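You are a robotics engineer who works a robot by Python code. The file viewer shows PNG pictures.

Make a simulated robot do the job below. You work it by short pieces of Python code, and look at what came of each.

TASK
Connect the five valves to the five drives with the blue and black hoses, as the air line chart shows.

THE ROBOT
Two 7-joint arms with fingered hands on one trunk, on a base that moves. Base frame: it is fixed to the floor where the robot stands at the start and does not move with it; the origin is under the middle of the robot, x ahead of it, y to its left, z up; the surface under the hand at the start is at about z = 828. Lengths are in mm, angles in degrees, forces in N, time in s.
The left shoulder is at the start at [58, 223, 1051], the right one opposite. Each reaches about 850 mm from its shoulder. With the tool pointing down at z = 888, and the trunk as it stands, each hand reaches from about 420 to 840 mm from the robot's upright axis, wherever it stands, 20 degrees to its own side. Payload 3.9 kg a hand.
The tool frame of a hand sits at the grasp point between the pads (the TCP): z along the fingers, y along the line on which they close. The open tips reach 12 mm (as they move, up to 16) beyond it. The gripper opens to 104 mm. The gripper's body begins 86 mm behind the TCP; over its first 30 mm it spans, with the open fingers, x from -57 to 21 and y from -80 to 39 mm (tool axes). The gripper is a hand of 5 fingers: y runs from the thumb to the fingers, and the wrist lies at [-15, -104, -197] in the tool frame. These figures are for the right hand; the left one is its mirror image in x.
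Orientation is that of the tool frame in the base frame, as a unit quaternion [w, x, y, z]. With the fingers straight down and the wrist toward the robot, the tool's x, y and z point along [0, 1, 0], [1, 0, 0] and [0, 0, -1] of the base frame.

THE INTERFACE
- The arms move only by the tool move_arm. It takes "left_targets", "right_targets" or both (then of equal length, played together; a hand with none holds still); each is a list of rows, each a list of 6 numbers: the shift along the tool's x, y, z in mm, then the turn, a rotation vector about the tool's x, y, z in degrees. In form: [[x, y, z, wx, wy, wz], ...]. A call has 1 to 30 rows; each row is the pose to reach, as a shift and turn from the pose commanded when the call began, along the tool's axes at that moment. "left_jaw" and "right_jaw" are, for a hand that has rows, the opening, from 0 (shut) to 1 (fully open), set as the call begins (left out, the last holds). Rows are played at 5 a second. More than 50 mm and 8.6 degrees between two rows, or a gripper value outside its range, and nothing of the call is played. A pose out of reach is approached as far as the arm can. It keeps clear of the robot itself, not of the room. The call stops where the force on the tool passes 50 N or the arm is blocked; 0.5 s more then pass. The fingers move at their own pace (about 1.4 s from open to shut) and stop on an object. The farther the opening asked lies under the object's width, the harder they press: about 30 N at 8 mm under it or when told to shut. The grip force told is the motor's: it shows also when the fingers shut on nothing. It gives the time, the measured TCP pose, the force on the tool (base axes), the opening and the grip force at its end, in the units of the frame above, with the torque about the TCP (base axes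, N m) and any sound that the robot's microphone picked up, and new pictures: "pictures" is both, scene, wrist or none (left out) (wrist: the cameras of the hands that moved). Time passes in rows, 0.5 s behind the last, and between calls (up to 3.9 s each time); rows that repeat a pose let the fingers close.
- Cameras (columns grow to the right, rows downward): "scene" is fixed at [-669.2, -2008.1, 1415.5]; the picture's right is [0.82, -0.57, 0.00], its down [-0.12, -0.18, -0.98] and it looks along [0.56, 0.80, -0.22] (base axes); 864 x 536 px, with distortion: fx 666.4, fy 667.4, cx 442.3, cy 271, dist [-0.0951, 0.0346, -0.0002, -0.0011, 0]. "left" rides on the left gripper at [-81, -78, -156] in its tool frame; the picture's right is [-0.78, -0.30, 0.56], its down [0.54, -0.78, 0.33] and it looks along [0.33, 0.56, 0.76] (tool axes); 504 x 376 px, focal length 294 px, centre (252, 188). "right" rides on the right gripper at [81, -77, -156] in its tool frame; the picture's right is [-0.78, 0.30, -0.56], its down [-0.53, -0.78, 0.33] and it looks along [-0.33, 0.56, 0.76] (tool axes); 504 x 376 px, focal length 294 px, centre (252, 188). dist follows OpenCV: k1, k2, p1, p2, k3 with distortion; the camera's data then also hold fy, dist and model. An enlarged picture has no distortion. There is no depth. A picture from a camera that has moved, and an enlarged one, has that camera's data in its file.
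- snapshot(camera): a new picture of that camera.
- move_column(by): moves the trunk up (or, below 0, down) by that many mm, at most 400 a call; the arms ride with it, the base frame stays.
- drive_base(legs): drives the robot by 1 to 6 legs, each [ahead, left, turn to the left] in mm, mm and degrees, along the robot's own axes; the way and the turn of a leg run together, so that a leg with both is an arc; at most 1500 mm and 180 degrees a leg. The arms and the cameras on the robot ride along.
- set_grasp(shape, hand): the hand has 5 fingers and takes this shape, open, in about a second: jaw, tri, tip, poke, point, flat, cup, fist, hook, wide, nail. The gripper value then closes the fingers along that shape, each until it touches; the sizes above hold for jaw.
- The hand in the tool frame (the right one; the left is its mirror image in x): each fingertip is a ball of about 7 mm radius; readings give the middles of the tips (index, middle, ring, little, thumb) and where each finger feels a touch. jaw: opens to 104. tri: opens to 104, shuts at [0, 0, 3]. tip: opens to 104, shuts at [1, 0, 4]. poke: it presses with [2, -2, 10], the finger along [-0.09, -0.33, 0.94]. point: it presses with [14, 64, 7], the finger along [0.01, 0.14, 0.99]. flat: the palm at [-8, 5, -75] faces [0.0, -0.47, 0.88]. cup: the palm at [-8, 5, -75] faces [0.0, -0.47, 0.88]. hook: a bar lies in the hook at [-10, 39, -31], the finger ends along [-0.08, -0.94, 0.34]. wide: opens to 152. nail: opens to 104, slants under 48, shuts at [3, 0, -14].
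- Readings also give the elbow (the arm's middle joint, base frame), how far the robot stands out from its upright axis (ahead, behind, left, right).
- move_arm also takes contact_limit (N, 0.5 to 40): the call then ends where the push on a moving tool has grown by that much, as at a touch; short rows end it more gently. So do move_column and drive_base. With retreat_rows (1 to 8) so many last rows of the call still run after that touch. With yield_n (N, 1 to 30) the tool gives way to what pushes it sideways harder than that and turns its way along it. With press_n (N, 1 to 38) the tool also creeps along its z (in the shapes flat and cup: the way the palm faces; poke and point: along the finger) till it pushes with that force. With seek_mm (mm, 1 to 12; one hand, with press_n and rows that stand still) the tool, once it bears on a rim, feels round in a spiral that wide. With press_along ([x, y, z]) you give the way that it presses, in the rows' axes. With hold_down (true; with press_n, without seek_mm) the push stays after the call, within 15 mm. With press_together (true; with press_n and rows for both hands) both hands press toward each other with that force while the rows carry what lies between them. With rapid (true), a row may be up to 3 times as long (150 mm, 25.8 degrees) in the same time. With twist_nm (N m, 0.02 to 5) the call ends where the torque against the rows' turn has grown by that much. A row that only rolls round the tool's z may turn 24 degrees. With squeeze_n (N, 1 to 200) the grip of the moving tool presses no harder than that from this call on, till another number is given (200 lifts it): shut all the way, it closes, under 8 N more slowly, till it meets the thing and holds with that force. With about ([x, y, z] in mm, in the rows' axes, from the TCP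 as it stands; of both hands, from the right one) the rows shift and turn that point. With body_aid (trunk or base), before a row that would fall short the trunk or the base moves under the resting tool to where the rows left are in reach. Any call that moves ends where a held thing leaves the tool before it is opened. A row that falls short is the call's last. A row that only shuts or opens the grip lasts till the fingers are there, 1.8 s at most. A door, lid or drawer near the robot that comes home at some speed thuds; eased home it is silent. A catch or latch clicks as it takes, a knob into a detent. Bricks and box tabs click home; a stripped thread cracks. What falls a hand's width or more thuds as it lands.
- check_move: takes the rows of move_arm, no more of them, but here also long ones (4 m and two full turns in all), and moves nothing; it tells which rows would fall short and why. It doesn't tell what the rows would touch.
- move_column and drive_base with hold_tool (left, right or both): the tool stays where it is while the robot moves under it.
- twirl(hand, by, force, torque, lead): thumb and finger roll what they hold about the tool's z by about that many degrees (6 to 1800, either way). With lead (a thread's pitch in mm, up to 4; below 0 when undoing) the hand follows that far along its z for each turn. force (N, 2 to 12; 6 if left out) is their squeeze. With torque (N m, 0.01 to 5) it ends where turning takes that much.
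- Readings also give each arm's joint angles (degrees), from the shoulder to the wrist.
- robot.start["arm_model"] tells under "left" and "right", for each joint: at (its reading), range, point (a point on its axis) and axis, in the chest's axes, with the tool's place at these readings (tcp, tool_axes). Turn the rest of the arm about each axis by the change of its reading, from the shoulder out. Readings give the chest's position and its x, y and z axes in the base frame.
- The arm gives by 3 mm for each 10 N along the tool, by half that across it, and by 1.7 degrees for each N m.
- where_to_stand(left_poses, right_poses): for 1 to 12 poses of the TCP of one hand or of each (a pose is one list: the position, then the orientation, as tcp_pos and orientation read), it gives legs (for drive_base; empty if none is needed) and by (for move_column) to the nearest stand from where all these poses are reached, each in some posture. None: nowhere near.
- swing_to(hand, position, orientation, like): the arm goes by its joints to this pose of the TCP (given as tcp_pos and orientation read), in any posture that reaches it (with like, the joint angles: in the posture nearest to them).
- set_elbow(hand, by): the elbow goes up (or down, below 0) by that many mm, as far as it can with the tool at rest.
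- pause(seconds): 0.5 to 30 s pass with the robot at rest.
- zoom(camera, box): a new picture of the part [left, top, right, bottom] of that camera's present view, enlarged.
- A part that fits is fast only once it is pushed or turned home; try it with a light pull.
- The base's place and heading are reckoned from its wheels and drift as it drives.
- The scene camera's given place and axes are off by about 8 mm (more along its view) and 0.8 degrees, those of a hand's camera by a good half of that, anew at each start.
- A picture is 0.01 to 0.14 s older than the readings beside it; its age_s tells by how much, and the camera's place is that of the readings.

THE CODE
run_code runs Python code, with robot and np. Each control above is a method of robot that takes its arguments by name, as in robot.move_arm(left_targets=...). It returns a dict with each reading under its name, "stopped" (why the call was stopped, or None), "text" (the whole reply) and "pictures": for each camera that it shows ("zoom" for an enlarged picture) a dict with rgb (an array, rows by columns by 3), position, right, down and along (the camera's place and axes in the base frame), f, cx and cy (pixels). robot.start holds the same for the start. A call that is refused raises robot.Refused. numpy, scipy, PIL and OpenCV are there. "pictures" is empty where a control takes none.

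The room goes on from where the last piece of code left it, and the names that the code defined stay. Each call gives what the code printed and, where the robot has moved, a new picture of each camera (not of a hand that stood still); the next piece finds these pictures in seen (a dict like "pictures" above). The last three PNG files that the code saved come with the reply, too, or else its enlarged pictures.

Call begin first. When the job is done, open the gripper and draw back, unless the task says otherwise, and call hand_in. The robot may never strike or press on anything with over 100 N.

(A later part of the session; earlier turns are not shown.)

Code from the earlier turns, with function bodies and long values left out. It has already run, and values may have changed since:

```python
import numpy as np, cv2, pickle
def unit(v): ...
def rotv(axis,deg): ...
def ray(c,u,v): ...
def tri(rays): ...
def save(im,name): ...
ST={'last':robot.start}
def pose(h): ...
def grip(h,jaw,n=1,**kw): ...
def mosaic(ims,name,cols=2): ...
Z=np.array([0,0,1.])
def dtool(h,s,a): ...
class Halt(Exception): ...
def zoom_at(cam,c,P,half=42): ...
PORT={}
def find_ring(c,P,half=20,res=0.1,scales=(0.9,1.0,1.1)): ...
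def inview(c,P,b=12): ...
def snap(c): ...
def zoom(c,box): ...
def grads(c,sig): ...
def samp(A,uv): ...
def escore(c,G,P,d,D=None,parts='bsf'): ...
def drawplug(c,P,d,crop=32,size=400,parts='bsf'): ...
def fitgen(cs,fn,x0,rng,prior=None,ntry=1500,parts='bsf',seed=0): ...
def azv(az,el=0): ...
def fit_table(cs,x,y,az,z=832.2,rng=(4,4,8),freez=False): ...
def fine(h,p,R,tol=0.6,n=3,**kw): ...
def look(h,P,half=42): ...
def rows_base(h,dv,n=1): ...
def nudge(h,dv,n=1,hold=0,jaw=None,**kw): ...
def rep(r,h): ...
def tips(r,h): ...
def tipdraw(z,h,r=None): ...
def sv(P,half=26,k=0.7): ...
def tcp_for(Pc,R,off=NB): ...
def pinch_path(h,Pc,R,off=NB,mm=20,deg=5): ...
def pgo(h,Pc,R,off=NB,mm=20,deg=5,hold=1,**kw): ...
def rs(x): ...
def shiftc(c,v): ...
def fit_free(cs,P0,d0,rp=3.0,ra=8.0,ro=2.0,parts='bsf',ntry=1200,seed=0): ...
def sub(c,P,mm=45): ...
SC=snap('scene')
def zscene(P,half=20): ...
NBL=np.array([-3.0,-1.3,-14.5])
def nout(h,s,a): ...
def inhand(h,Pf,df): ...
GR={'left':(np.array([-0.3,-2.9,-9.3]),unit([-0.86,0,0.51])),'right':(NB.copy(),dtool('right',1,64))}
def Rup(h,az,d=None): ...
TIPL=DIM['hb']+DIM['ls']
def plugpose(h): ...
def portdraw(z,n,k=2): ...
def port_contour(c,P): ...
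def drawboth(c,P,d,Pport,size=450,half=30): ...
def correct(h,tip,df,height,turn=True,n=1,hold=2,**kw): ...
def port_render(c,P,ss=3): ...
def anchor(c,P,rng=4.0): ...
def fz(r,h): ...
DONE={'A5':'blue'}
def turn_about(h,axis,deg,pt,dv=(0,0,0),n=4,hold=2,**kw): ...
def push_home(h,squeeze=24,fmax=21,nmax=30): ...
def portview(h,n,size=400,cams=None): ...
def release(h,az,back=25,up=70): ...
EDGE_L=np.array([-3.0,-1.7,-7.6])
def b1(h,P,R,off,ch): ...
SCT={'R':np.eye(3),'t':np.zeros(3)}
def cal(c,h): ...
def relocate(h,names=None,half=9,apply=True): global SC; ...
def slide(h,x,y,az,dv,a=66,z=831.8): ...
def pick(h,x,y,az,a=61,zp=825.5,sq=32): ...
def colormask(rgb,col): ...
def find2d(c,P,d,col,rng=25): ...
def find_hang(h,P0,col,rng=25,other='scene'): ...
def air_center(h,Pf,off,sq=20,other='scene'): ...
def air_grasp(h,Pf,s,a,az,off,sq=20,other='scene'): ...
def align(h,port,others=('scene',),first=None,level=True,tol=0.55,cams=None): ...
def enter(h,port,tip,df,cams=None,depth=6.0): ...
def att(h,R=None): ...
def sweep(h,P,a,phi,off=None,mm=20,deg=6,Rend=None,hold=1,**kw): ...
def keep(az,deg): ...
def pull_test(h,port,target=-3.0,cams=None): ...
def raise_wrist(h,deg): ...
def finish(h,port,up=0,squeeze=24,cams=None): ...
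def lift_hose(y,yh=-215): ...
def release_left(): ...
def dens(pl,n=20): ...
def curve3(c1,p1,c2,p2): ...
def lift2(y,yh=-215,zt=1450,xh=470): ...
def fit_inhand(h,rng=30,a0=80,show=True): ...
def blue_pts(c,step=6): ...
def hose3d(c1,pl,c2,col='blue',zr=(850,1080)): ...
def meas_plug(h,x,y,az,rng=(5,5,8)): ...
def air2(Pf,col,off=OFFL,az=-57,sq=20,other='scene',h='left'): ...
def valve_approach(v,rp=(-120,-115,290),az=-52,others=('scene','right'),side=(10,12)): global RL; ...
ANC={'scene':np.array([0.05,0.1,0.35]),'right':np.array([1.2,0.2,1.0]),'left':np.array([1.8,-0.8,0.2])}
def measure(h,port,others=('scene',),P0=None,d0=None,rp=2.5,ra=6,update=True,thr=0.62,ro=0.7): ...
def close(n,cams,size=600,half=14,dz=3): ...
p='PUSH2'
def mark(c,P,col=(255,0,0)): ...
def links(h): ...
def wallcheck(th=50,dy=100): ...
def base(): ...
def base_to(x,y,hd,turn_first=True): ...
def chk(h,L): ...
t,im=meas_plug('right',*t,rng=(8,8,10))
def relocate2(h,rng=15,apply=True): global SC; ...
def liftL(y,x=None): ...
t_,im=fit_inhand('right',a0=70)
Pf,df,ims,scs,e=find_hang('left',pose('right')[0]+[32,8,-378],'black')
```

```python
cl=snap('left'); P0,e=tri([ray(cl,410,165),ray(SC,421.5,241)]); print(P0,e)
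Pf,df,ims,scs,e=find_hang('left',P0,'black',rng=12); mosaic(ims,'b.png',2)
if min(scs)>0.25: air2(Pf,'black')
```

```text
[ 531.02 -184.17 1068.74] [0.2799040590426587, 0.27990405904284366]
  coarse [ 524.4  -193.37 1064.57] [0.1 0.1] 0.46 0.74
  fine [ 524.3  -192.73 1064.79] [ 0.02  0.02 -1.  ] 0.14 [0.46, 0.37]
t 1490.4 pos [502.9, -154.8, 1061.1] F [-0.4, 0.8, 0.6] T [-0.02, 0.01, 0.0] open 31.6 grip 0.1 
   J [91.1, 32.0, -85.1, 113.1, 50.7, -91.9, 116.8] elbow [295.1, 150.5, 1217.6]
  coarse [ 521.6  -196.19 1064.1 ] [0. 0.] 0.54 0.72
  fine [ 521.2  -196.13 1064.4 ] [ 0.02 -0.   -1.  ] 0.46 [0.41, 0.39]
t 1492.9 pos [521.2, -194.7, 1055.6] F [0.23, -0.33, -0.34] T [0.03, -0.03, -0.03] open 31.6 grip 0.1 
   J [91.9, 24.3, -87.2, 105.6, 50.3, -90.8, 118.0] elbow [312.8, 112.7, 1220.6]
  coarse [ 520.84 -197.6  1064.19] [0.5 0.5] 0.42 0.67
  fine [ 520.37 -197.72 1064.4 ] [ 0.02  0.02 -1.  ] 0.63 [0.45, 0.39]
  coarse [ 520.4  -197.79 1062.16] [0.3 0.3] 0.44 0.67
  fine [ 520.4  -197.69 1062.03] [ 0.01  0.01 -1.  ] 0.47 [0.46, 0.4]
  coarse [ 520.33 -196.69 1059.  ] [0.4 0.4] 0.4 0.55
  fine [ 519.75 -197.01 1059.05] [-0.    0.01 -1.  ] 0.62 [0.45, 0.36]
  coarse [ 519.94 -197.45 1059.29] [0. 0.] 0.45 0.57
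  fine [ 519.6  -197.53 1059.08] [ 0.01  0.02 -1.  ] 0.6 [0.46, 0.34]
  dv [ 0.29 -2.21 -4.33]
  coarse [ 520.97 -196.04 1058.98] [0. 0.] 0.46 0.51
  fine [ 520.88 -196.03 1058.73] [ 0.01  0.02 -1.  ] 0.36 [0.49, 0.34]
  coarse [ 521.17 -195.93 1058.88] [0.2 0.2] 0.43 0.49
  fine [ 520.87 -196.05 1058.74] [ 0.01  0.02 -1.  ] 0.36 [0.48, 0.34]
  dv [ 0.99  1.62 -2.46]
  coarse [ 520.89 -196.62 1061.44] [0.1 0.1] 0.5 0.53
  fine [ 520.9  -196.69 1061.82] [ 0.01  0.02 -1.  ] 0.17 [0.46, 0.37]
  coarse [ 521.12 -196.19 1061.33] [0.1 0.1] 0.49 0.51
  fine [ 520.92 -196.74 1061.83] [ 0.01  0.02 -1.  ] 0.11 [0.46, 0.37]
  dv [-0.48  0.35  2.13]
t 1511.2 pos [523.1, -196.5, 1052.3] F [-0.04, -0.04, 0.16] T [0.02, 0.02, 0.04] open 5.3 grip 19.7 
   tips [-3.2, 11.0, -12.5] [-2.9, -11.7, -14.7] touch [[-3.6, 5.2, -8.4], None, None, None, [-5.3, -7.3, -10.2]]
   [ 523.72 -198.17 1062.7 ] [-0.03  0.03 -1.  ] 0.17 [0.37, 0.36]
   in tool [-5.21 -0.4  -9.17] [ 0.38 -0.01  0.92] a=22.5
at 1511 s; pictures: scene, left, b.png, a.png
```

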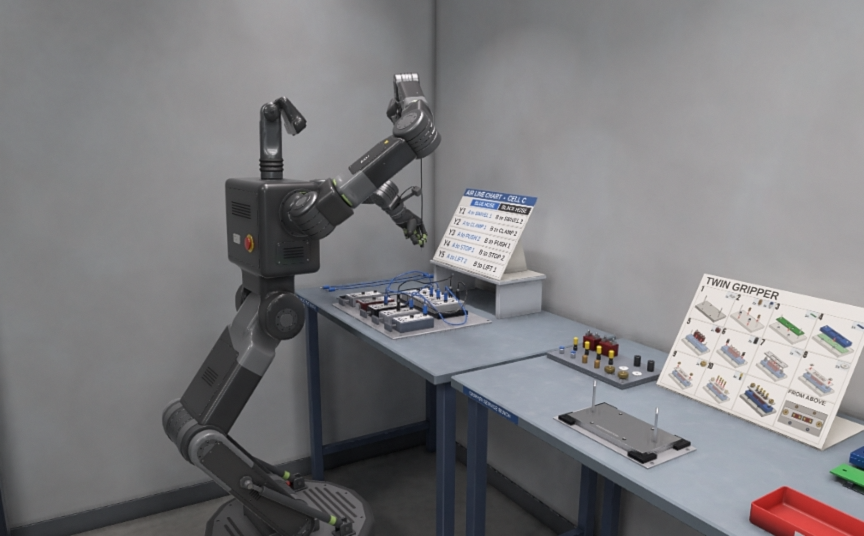

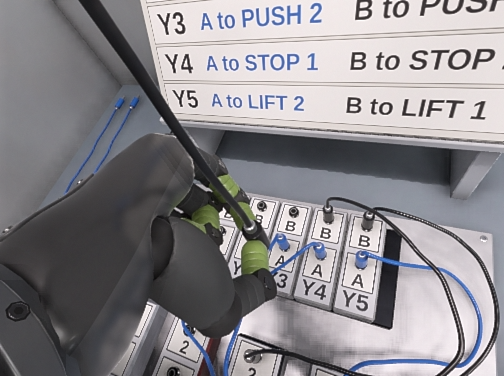

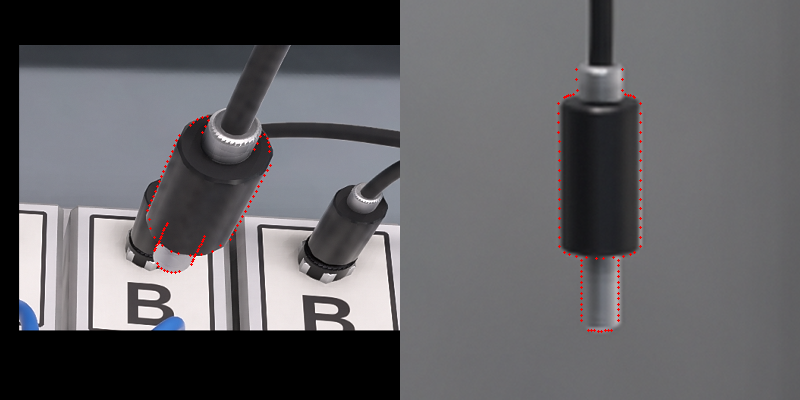

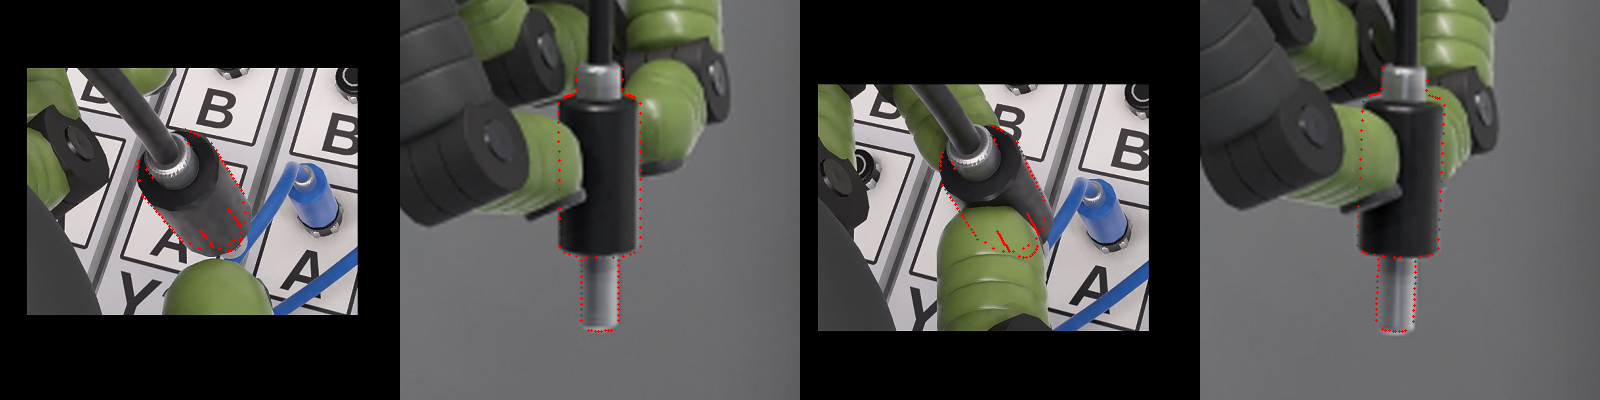

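```python
sweep('right',[460,-285,1320],61,20)
t_,im=fit_inhand('right',a0=90); save(im,'c.png')
GR['left']=(GR['left'][0],unit([0.38,0.0,0.92]))
m=valve_approach('B3',rp=(-150,-115,275),side=(12,14))
```

```text
t 1513.9 pos [470.2, -277.1, 1320.0] F [0.5, 0.4, -0.3] T [0.03, -0.01, -0.03] open 4.3 grip 12.7 
   J [127.1, 49.6, -93.8, 111.1, 112.6, -36.6, -62.8] elbow [215.8, -693.0, 1348.4]
  inhand [ 4.68 -2.42 -8.55 82.32 -1.35] 0.3
t 1516.0 pos [632.6, -127.3, 1018.1] F [-0.2, -0.6, -0.9] T [-0.01, 0.03, 0.03] open 4.8 grip 19.9 
   J [86.3, 25.5, -86.6, 83.9, 45.6, -76.0, 106.5] elbow [310.4, 118.2, 1192.4]
t 1518.2 pos [486.2, -284.9, 1201.5] F [0.4, -0.9, 0.1] T [-0.01, -0.01, -0.02] open 4.3 grip 13.7 
   J [120.9, 52.1, -106.8, 121.4, 79.6, -23.0, -39.0] elbow [223.5, -704.3, 1321.4]
t 1522.0 pos [636.3, -153.5, 958.7] F [0.0, -0.9, 0.3] T [0.0, 0.0, -0.01] open 4.8 grip 20.0 
   J [81.0, 21.4, -89.0, 79.5, 40.5, -71.7, 110.5] elbow [314.6, 92.5, 1164.7]
t 1523.3 pos [495.6, -288.8, 1151.9] F [0.9, -0.2, -1.4] T [0.0, -0.02, 0.02] open 4.9 grip 13.3 
   J [113.2, 52.5, -107.6, 122.1, 64.9, -20.5, -31.7] elbow [231.6, -705.0, 1292.0]
t 1526.0 pos [637.3, -160.6, 905.9] F [-0.6, 0.0, -0.2] T [-0.02, 0.04, 0.02] open 4.8 grip 20.3 
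   J [76.4, 18.9, -91.4, 75.1, 36.2, -67.3, 113.3] elbow [313.1, 83.1, 1135.1]
t 1527.3 pos [625.1, -175.7, 902.1] F [0.44, -0.14, -0.17] T [-0.01, 0.01, 0.02] open 4.8 grip 19.8 
   J [76.7, 17.7, -93.2, 77.1, 35.3, -69.1, 116.6] elbow [317.7, 74.9, 1137.2]
  meas tip [-4.31 -0.25  8.12] dir [-0.08  0.02 -1.  ] off 2.29 [0.37, 0.37, 0.31] anch [(0.5, array([ 1.8, -0.4, -0.4])), (-0.85, array([0.1, 0.1, 0.6])), (0.79, array([ 0.1, -0.4, -0.2]))] | tool [-4.82 -1.05 -7.65] a=25.9
at 1527 s; pictures: scene, right, left, c.png, b.png, a.png
```

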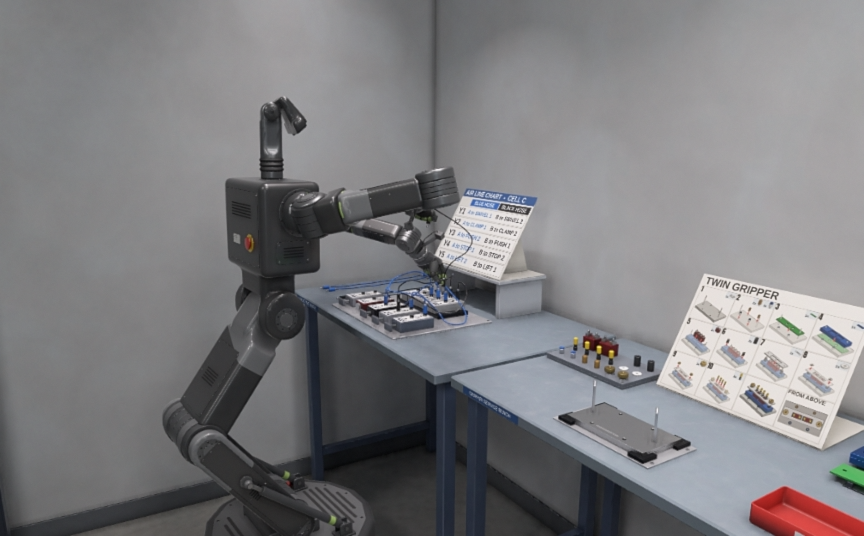

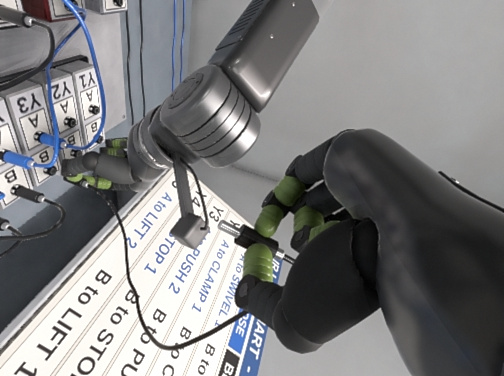

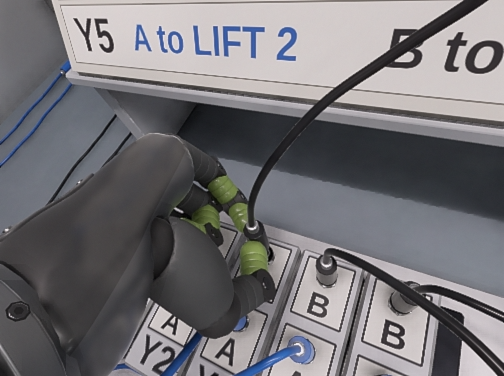

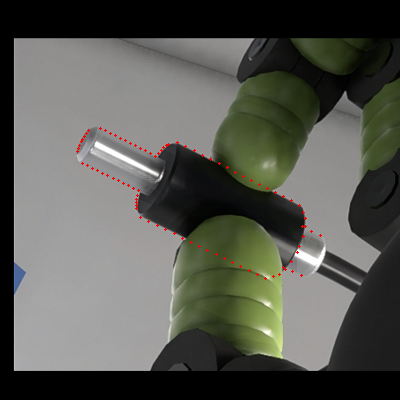

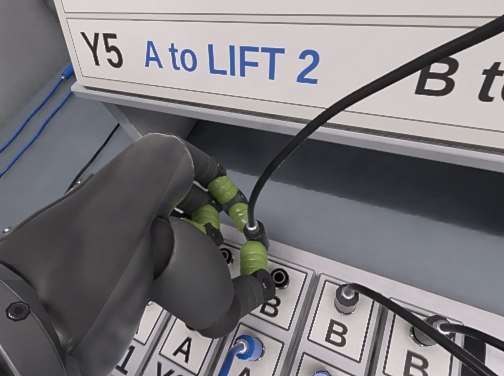

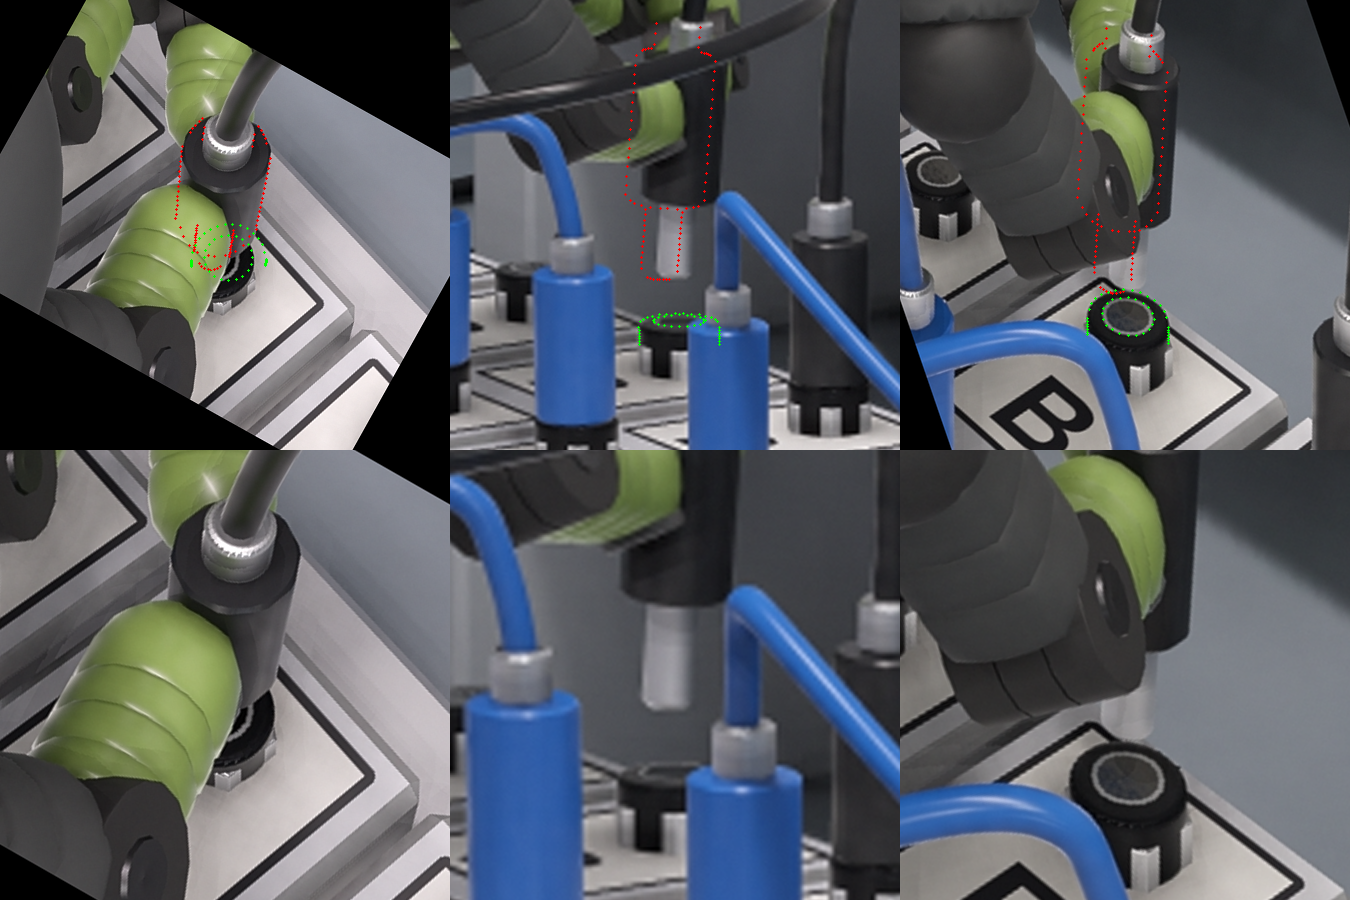

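```python
ANC['left']=np.zeros(3)
m=measure('left','B3',others=('scene','right'),rp=3,ra=6)
r=correct('left',m[0]*[0.9,0.9,1],unit(m[1]*[0.8,0.8,1]),3.0,turn=True,n=2,contact_limit=4); rep(r,'left')
m=measure('left','B3',others=('scene','right'),rp=2,ra=5); mosaic(m[2]+close('B3',('left','scene','right'),450),'a.png',3)
```

```text
meas tip [-3.25 -1.19  8.23] dir [-0.1  0.  -1. ] off 0.86 [0.37, 0.36, 0.31] anch [(0.5, array([0., 0., 0.])), (-0.85, array([0.1, 0.1, 0.6])), (0.79, array([ 0.1, -0.4, -0.2]))] | tool [-4.99 -1.54 -8.1 ] a=25.8
t 1528.3 pos [625.9, -174.4, 897.3] F [0.13, 0.27, -0.01] T [-0.01, -0.05, -0.02] open 4.6 grip 20.3 
  meas tip [-1.32 -0.89  3.67] dir [-0.05 -0.02 -1.  ] off 0.80 [0.37, 0.34, 0.31] anch [(0.38, array([0., 0., 0.])), (-0.84, array([0.1, 0.1, 0.5])), (0.76, array([ 0.2, -0.3, -0.1]))] | tool [-5.85 -1.44 -8.09] a=25.8
at 1529 s; pictures: scene, left, a.png
```

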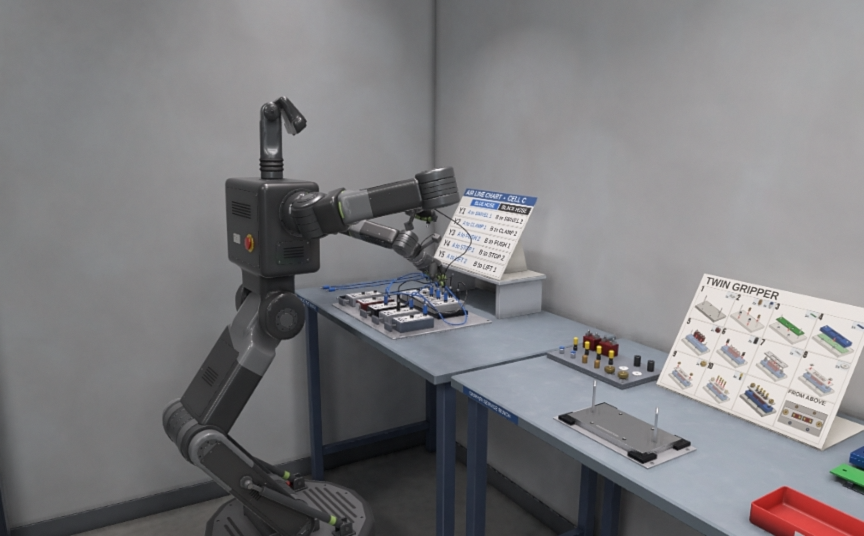

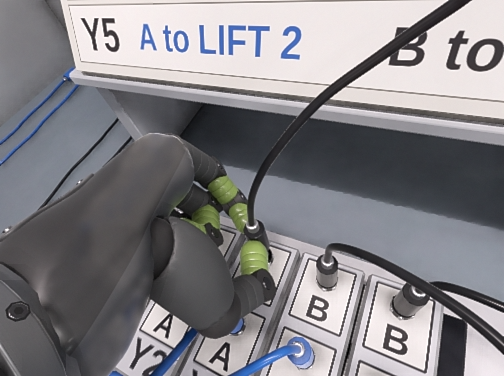

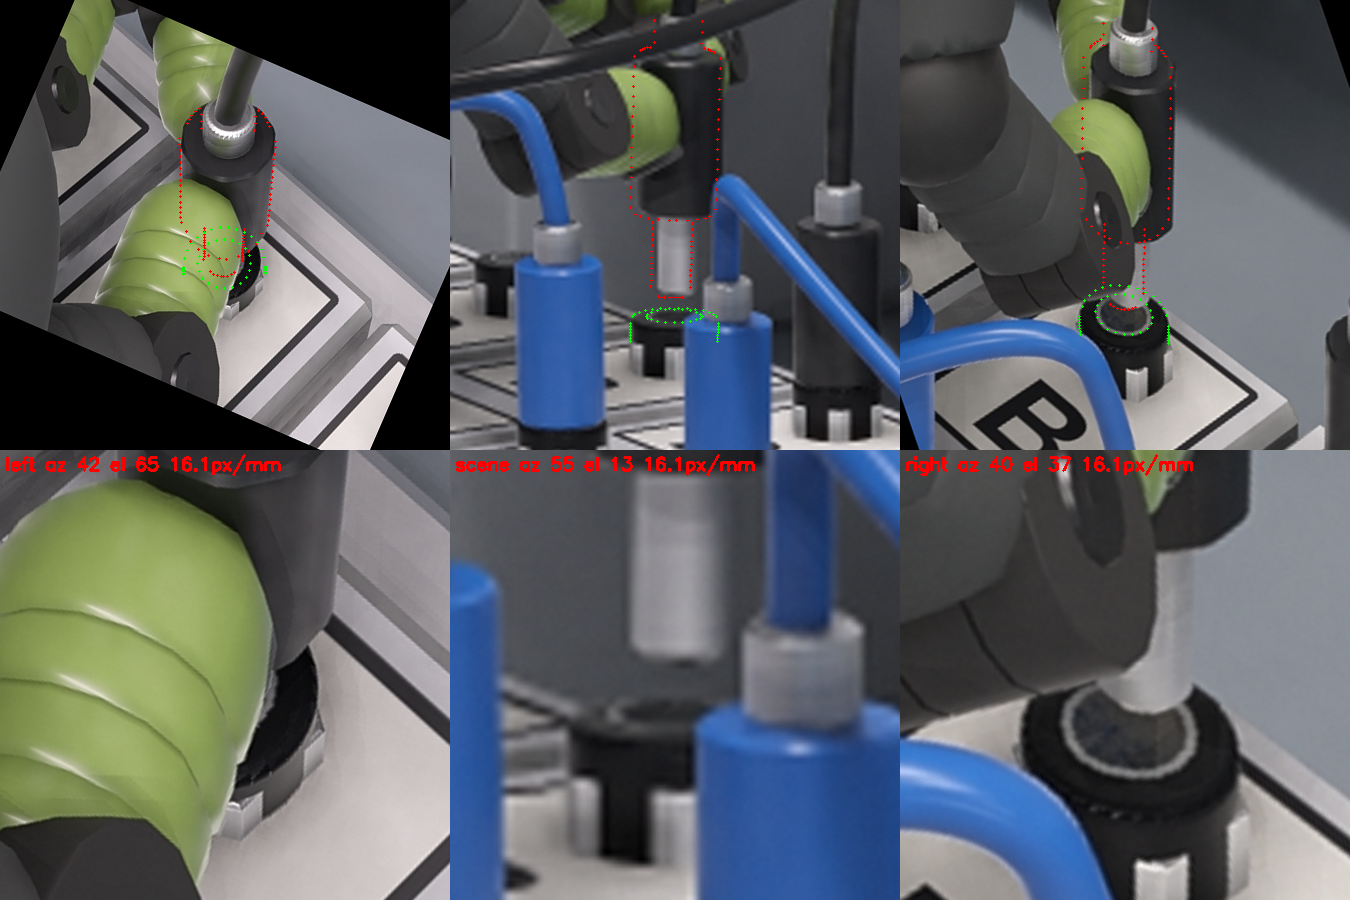

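```python
r=nudge('left',[0.9,1.4,-2.2],n=1,hold=3); rep(r,'left')
mosaic(close('B3',('scene','right')),'a.png',2)
```

```text
t 1529.8 pos [627.8, -174.0, 894.4] F [0.04, -0.11, 0.01] T [-0.01, -0.03, -0.02] open 4.6 grip 19.9
at 1530 s; pictures: scene, a.png
```

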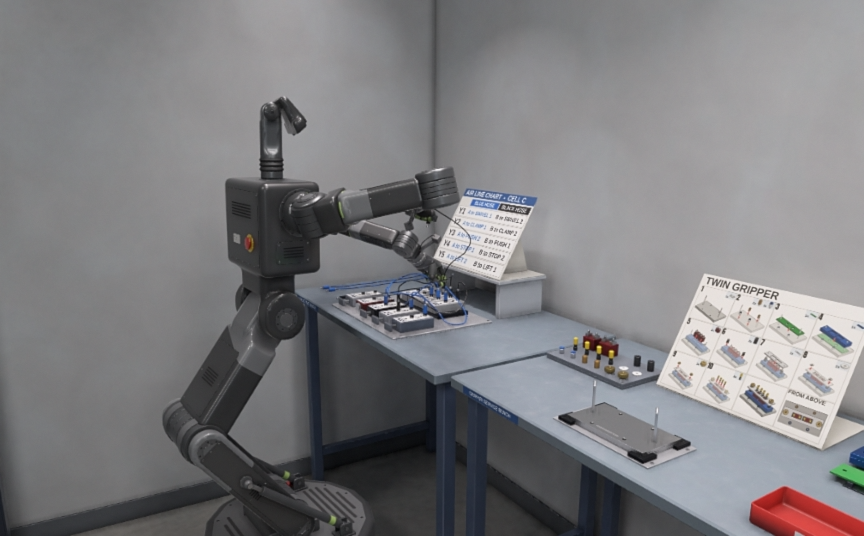

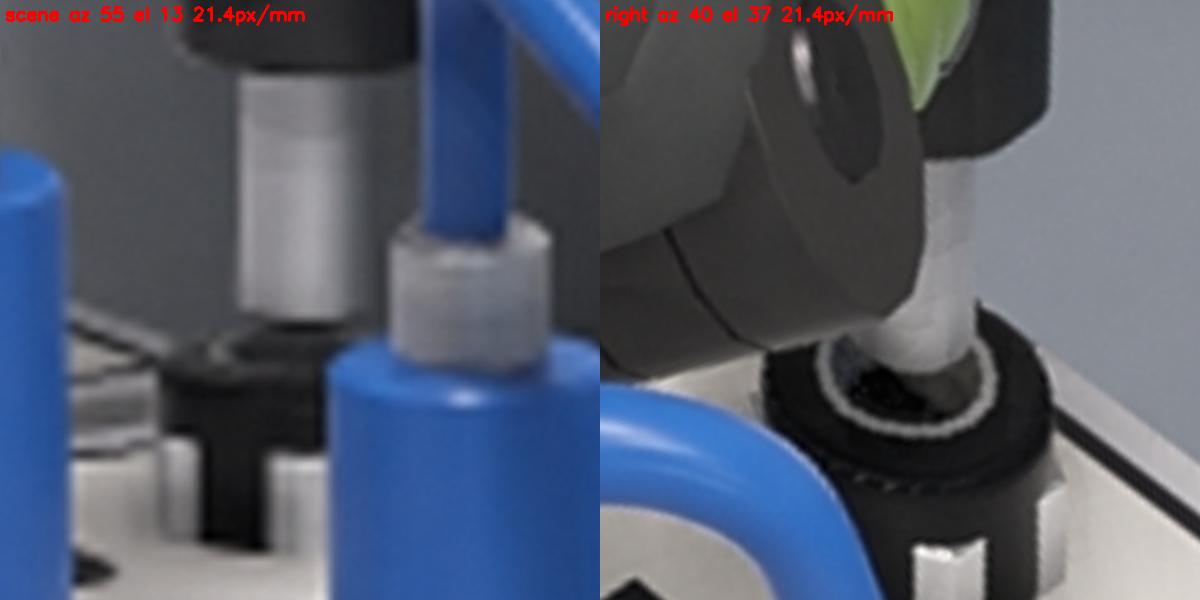

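```python
ims=enter('left','B3',np.array([0.4,0.1,1.8]),unit([-0.03,-0.01,-1]),cams=('left','scene','right')); mosaic(ims,'a.png',3)
```

```text
enter 0.2:0.4,0.0,0.5 | 2.2:-0.7,-0.2,1.0 | 4.2:1.8,0.9,2.4 | 6.0:1.0,0.2,4.0
   tips [-2.3, 9.6, -12.6] [-2.9, -11.7, -14.7] touch [[-4.2, 5.4, -7.3], None, None, None, [-3.5, -7.4, -8.4]]
at 1533 s; pictures: scene, left, a.png
```

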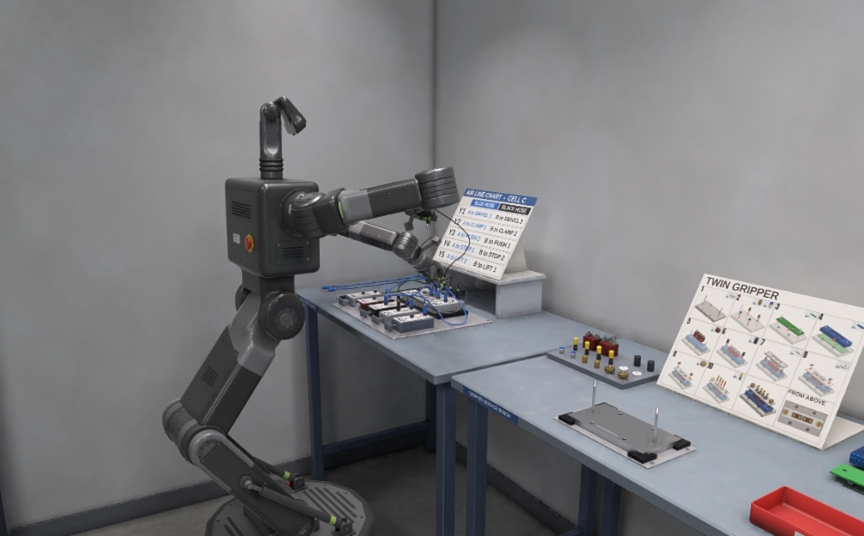

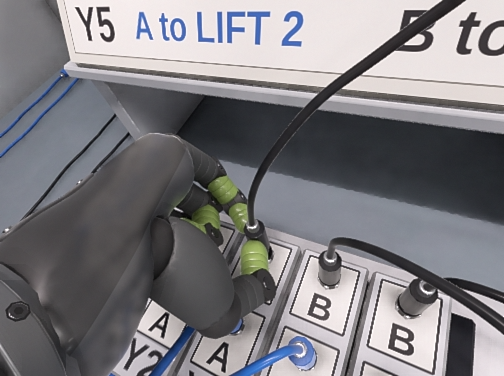

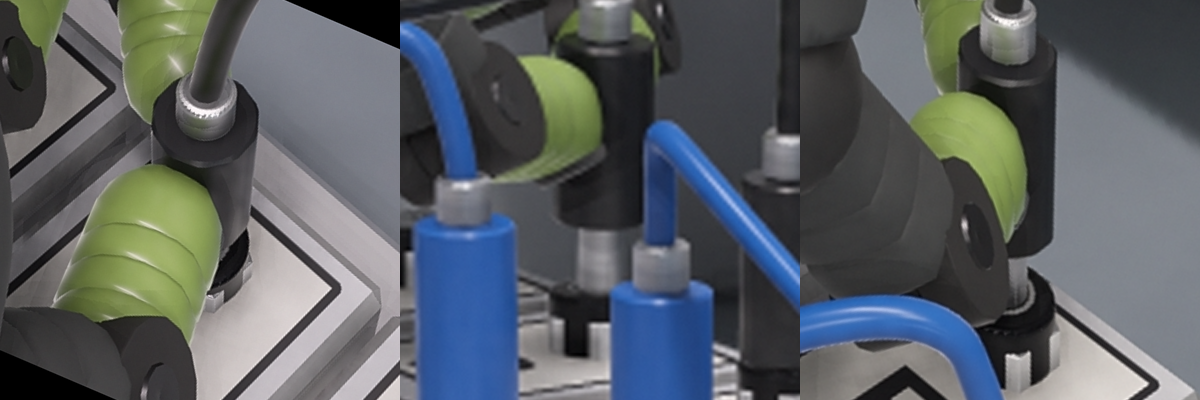

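```python
sn=push_home('left',22); print(sn); mosaic(portview('left','B3',cams=('left','scene','right')),'a.png',3)
```

```text
push 886.6/0.3,0.0,3.9/4.8 | 886.2/-0.8,0.1,5.9/4.9 | 886.2/-0.8,0.2,7.2/5.0 | 884.8/-0.6,-0.3,9.2/5.5 | 884.3/0.5,-0.1,9.9/5.6 | 883.8/-0.9,0.6,11.5/5.4 | 882.5/-1.1,0.4,12.6/5.5 | 879.2/0.2,1.4,10.8/5.5 | heard: snap | 878.8/-0.2,1.9,12.2/5.5 | 878.7/0.3,1.2,13.0/5.9 | 878.6/-0.3,-0.6,14.5/5.9
   tips [-2.3, 9.6, -12.6] [-4.2, -12.4, -15.2] touch [[-4.2, 4.5, -6.5], None, None, None, [-5.8, -6.9, -9.3]]
True
at 1541 s; pictures: scene, left, a.png
```

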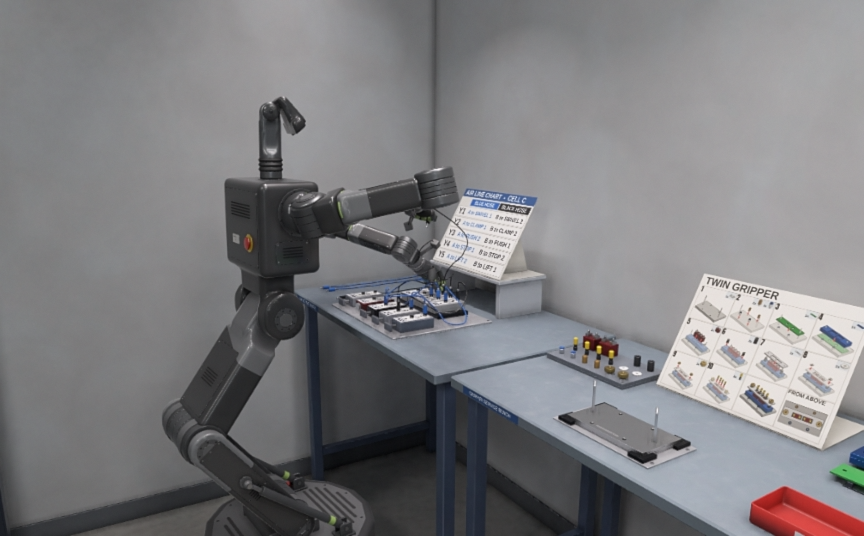

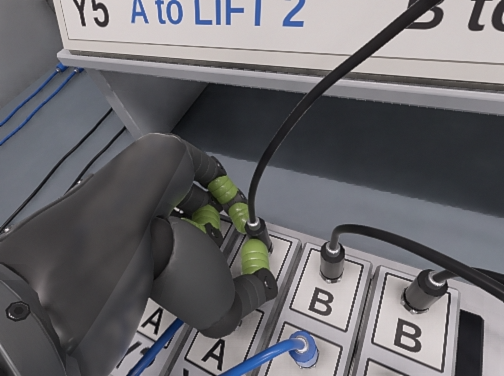

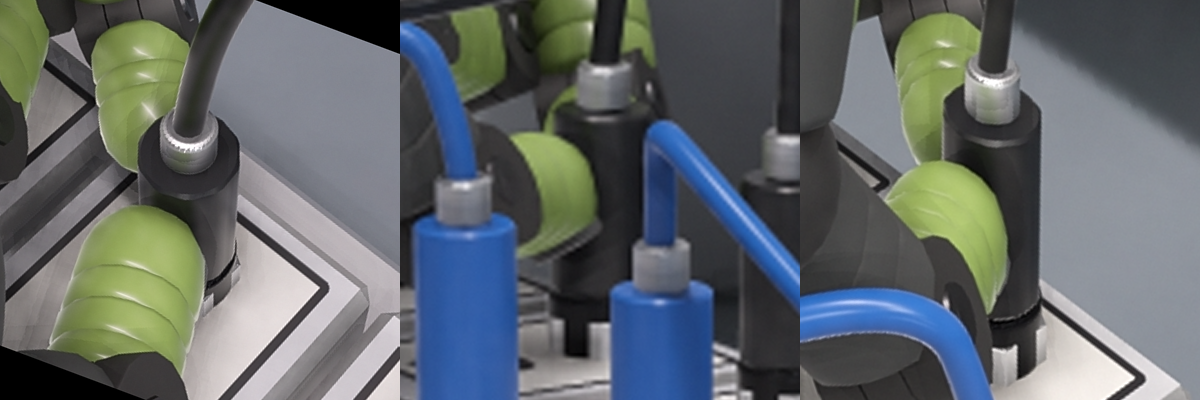

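```python
def release_left(second=(0,50,75)):
    r=grip('left',0.16,n=2,squeeze_n=200); rep(r,'left')
    r=nudge('left',[-2,22,14],n=4,contact_limit=4); rep(r,'left')
    if r['stopped']: raise Halt('release')
    r=nudge('left',list(second),n=6,contact_limit=4); rep(r,'left')
    if r['stopped']: raise Halt('release')
release_left(); DONE['B3']='black'
sweep('left',[540,-10,1060],0,40,off=NBL); sweep('left',[525,-40,1040],57,-75,off=NBL,jaw=0.3)
t,im=fit_inhand('right',a0=85); GR['right']=(t[:3],dtool('right',1,t[3]))
p='PUSH1'
sweep('right',[440,-400,1080],66,5)
sweep('right',PORT[p]+[0,-25,TIPL+70],68,0,mm=10,contact_limit=5)
t,im=fit_inhand('right',a0=80); GR['right']=(t[:3],unit(dtool('right',1,t[3])+[0,np.tan(np.radians(t[4])),0]))
m=measure('right',p,others=('left',),rp=4,ra=12); mosaic(m[2]+[im],'a.png',3)
save(zoom('scene',[340,230,520,350])['rgb'],'b.png')
```

```text
t 1543.6 pos [627.4, -172.9, 879.0] F [-0.1, -0.07, 0.56] T [0.02, 0.01, 0.03] open 17.9 grip 0.0 
t 1544.7 pos [625.8, -169.2, 875.2] F [0.5, -2.6, 2.1] T [0.06, 0.1, 0.16] open 16.7 grip 0.1 ["stopped in row 2 (left hand): the force on the tool changed by as much as was asked; the commanded pose now lies on the row's line, as far along as the tool got"]
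Traceback (most recent call last):
  File "code198", line 7, in <module>
    release_left(); DONE['B3']='black'
    ~~~~~~~~~~~~^^
  File "code198", line 4, in release_left
    if r['stopped']: raise Halt('release')
                     ^^^^^^^^^^^^^^^^^^^^^
Halt: release
at 1545 s; pictures: scene, left
```

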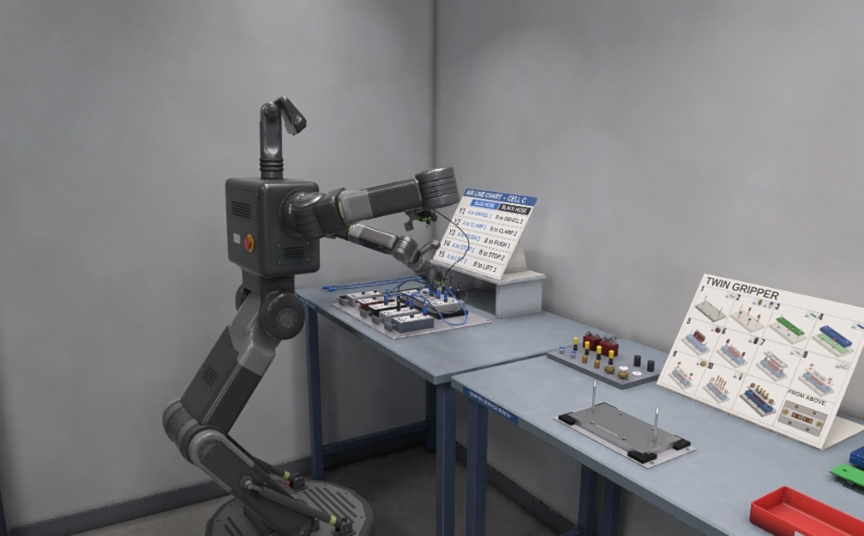

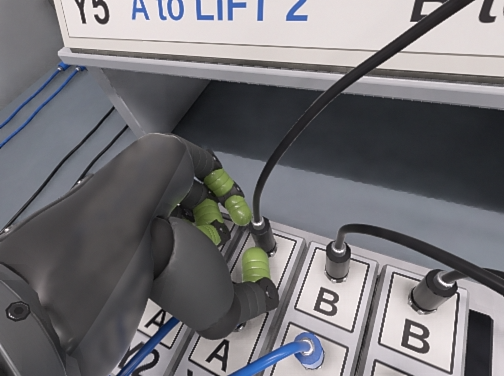

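```python
print(ST['last'].get('left_touch'))
r=nudge('left',[1,0,10],n=2,hold=1,contact_limit=5); rep(r,'left')
r=nudge('left',[2,20,12],n=4,contact_limit=4); rep(r,'left')
if r['stopped']: raise Halt('release')
r=nudge('left',[0,50,70],n=6,contact_limit=4); rep(r,'left')
if r['stopped']: raise Halt('release')
DONE['B3']='black'
def release_left(second=(0,50,70)):
    r=nudge('left',[0,0,7],n=1,hold=2); rep(r,'left')
    r=grip('left',0.16,n=2,squeeze_n=200)
    for dv,n in (([0,4,8],2),([0,20,10],4),(list(second),6)):
        r=nudge('left',dv,n=n,contact_limit=4); rep(r,'left')
        if r['stopped']: raise Halt('release')
sweep('left',[540,-10,1060],0,40,off=NBL); sweep('left',[525,-40,1040],57,-75,off=NBL,jaw=0.3)
mosaic(portview('left','B3',cams=('scene','right'))+portview('left','A3',cams=('scene','right')),'a.png',4)
```

```text
[None, None, None, None, [9.5, -39.6, -37.5]]
t 1545.6 pos [625.7, -168.5, 884.0] F [-0.3, -0.5, -0.4] T [0.03, -0.01, 0.04] open 16.3 grip 0.1 
t 1547.1 pos [628.5, -149.4, 896.7] F [-0.4, -0.3, -1.1] T [0.0, 0.0, -0.01] open 16.2 grip 0.1 
t 1551.8 pos [627.4, -97.8, 966.7] F [0.0, -0.4, 0.6] T [0.01, -0.01, -0.04] open 16.4 grip 0.1 
t 1555.5 pos [544.4, -10.2, 1045.7] F [0.8, -0.2, 0.6] T [-0.01, 0.02, -0.03] open 16.4 grip 0.0 
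   J [89.7, 50.9, -84.3, 86.8, 100.4, -59.1, -18.9] elbow [224.8, 233.7, 1217.9]
t 1560.5 pos [525.7, -53.6, 1033.6] F [0.9, 0.0, 0.7] T [-0.01, 0.02, -0.02] open 30.2 grip 0.1 
   J [75.1, 32.6, -64.3, 47.0, 132.7, -107.4, -163.9] elbow [283.6, 153.1, 1147.1]
at 1561 s; pictures: scene, left, a.png
```

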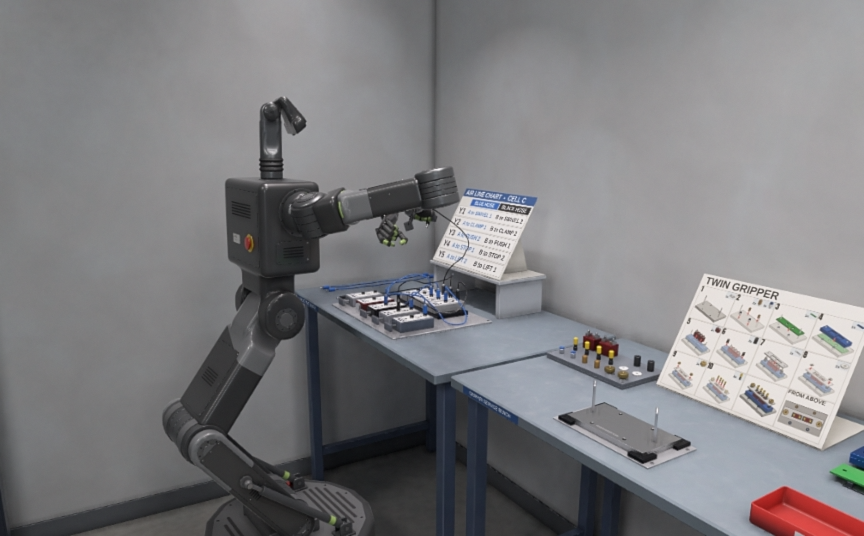

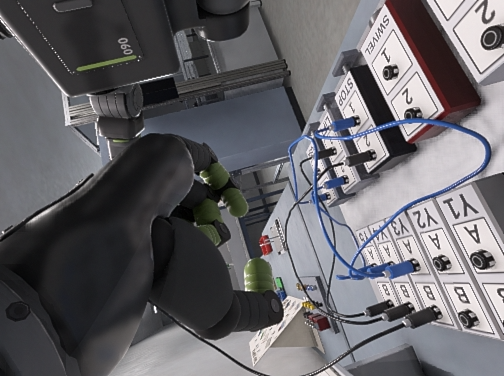

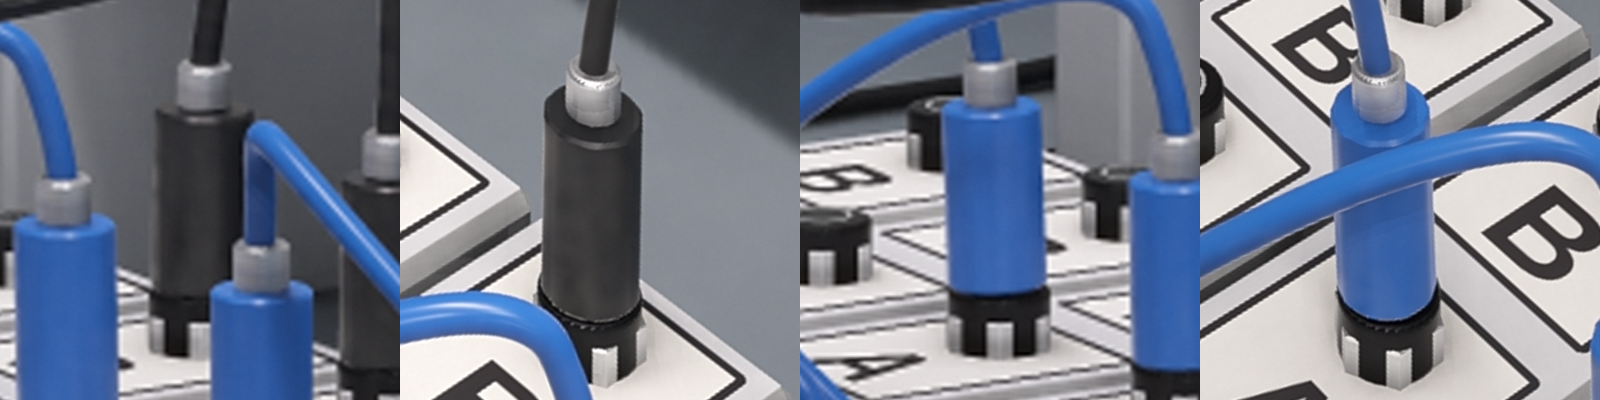

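```python
t,im=fit_inhand('right',a0=85); GR['right']=(t[:3],dtool('right',1,t[3]))
p='PUSH1'
sweep('right',[450,-390,1080],66,5)
sweep('right',PORT[p]+[0,-25,TIPL+70],68,0,mm=10,contact_limit=5)
t,im=fit_inhand('right',a0=80); GR['right']=(t[:3],unit(dtool('right',1,t[3])+[0,np.tan(np.radians(t[4])),0]))
m=measure('right',p,others=('left',),rp=4,ra=12); mosaic(m[2]+[im],'a.png',3)
save(zoom('scene',[340,230,520,350])['rgb'],'b.png')
```

```text
inhand [ 4.41 -1.67 -9.93 80.37 -0.32] 0.53
t 1562.6 pos [459.3, -387.9, 1080.7] F [-0.8, 0.0, -0.7] T [0.01, 0.01, 0.02] open 2.9 grip 13.7 
   J [91.2, 74.0, -99.5, 135.4, 29.9, -22.3, -17.0] elbow [141.0, -766.5, 1211.6]
t 1569.5 pos [405.2, -363.7, 963.6] F [-0.7, -0.4, -0.3] T [0.0, 0.01, -0.01] open 3.4 grip 13.5 
   J [54.1, 67.1, -92.3, 138.9, -24.2, -37.9, 10.8] elbow [151.6, -750.9, 1129.9]
  inhand [ 3.02 -2.1  -8.49 86.67 -6.56] 0.44
  meas tip [  4.71 -26.5   69.56] dir [-0.12 -0.02 -0.99] off -0.15 [0.45, 0.17] anch [(0.87, array([-0.8,  1.4,  0.2])), (0.52, array([0., 0., 0.]))] | tool [ 1.3  -0.59 -5.7 ] a=74.7
at 1570 s; pictures: scene, right, a.png, b.png
```

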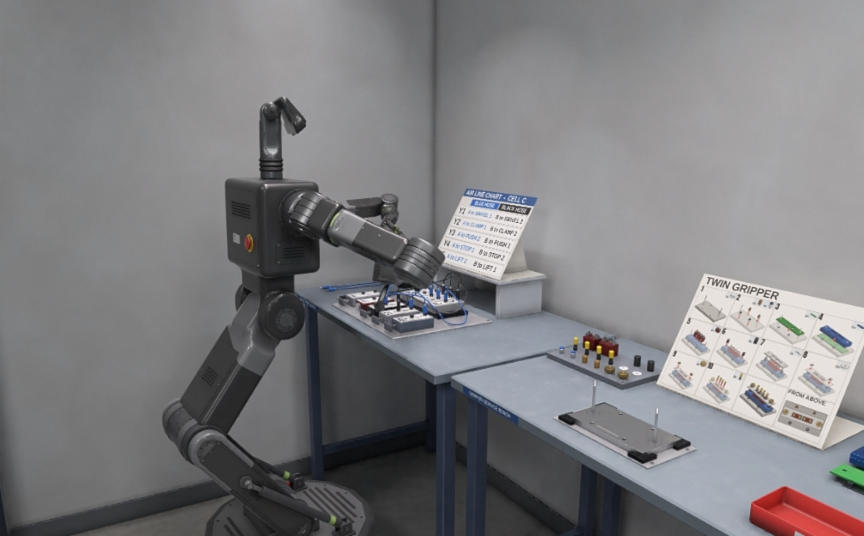

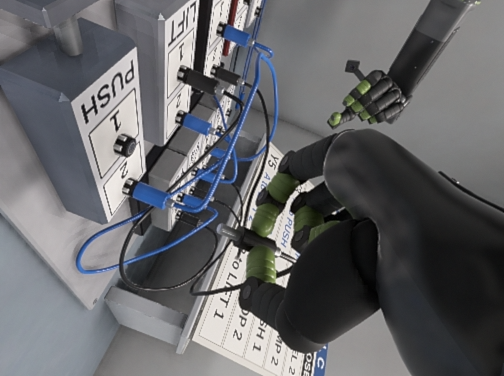

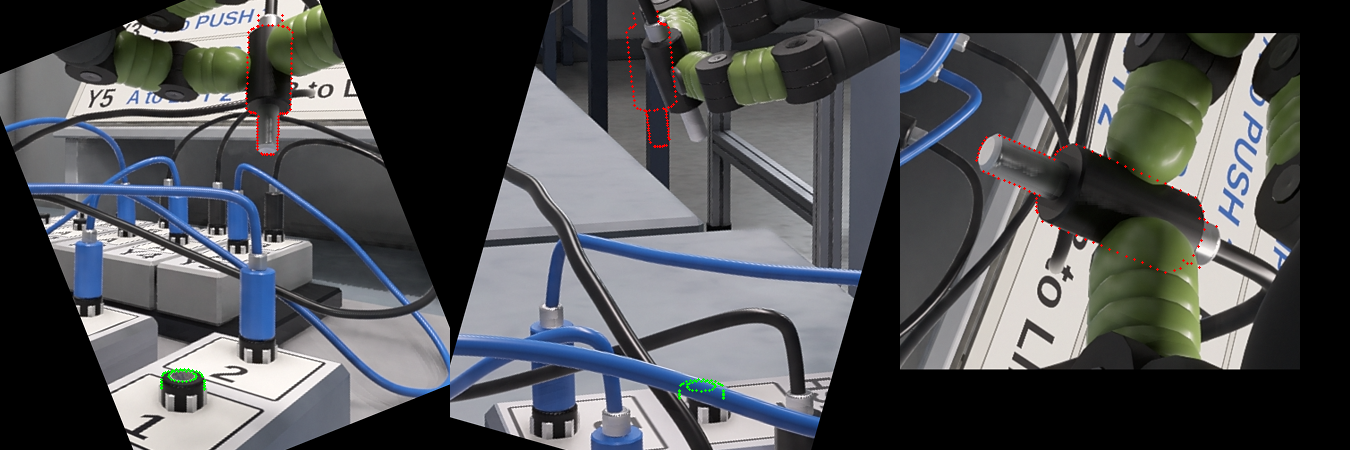

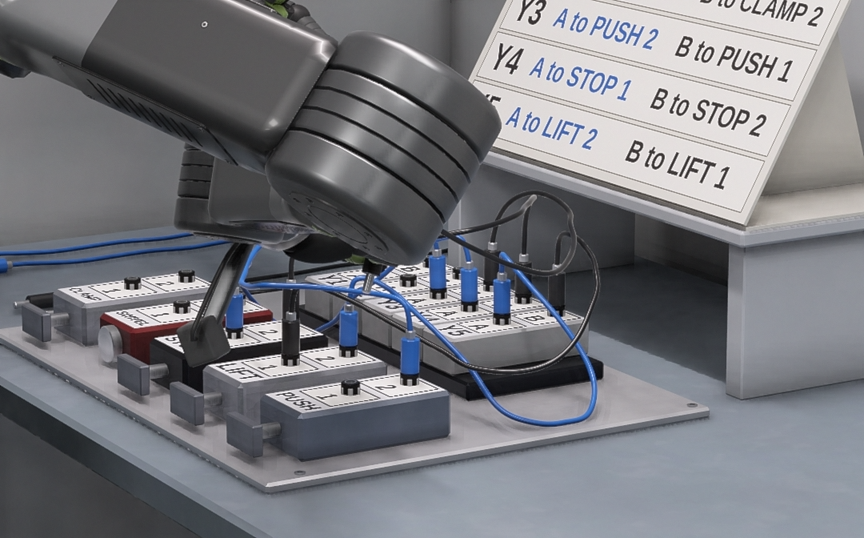

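```python
GR['right']=(np.array([3.8,-2.0,-9.5]),dtool('right',1,88))
sweep('right',PORT[p]+[0,-8,TIPL+40],80,-18,mm=8,deg=3,contact_limit=4); print(snap('right')['position'])
m=measure('right',p,others=('scene',),rp=4,ra=10); mosaic(m[2],'a.png',3)
save(zoom('scene',[340,260,480,360])['rgb'],'b.png'); tips(ST['last'],'right')
```

```text
t 1572.0 pos [403.2, -348.9, 938.3] F [-0.2, -0.4, -0.1] T [-0.02, -0.03, -0.01] open 4.4 grip 13.2 
   J [39.8, 48.0, -93.6, 132.8, -47.4, -70.9, 9.3] elbow [178.2, -688.6, 1032.2]
[ 225.21 -369.03  884.1 ]
  meas tip [ 1.62 -9.1  39.33] dir [-0.06 -0.02 -1.  ] off 0.05 [0.58, 0.05] anch [(0.84, array([-0.1,  1. ,  1.1])), (0.34, array([0.1, 0.1, 0.5]))] | tool [ 4.18 -0.96 -7.09] a=83.0
   tips [5.2, 6.4, -14.2] [3.3, -13.0, -14.9] touch [[5.2, 3.0, -9.2], None, None, None, [2.4, -7.9, -11.3]]
at 1572 s; pictures: scene, right, a.png, b.png
```

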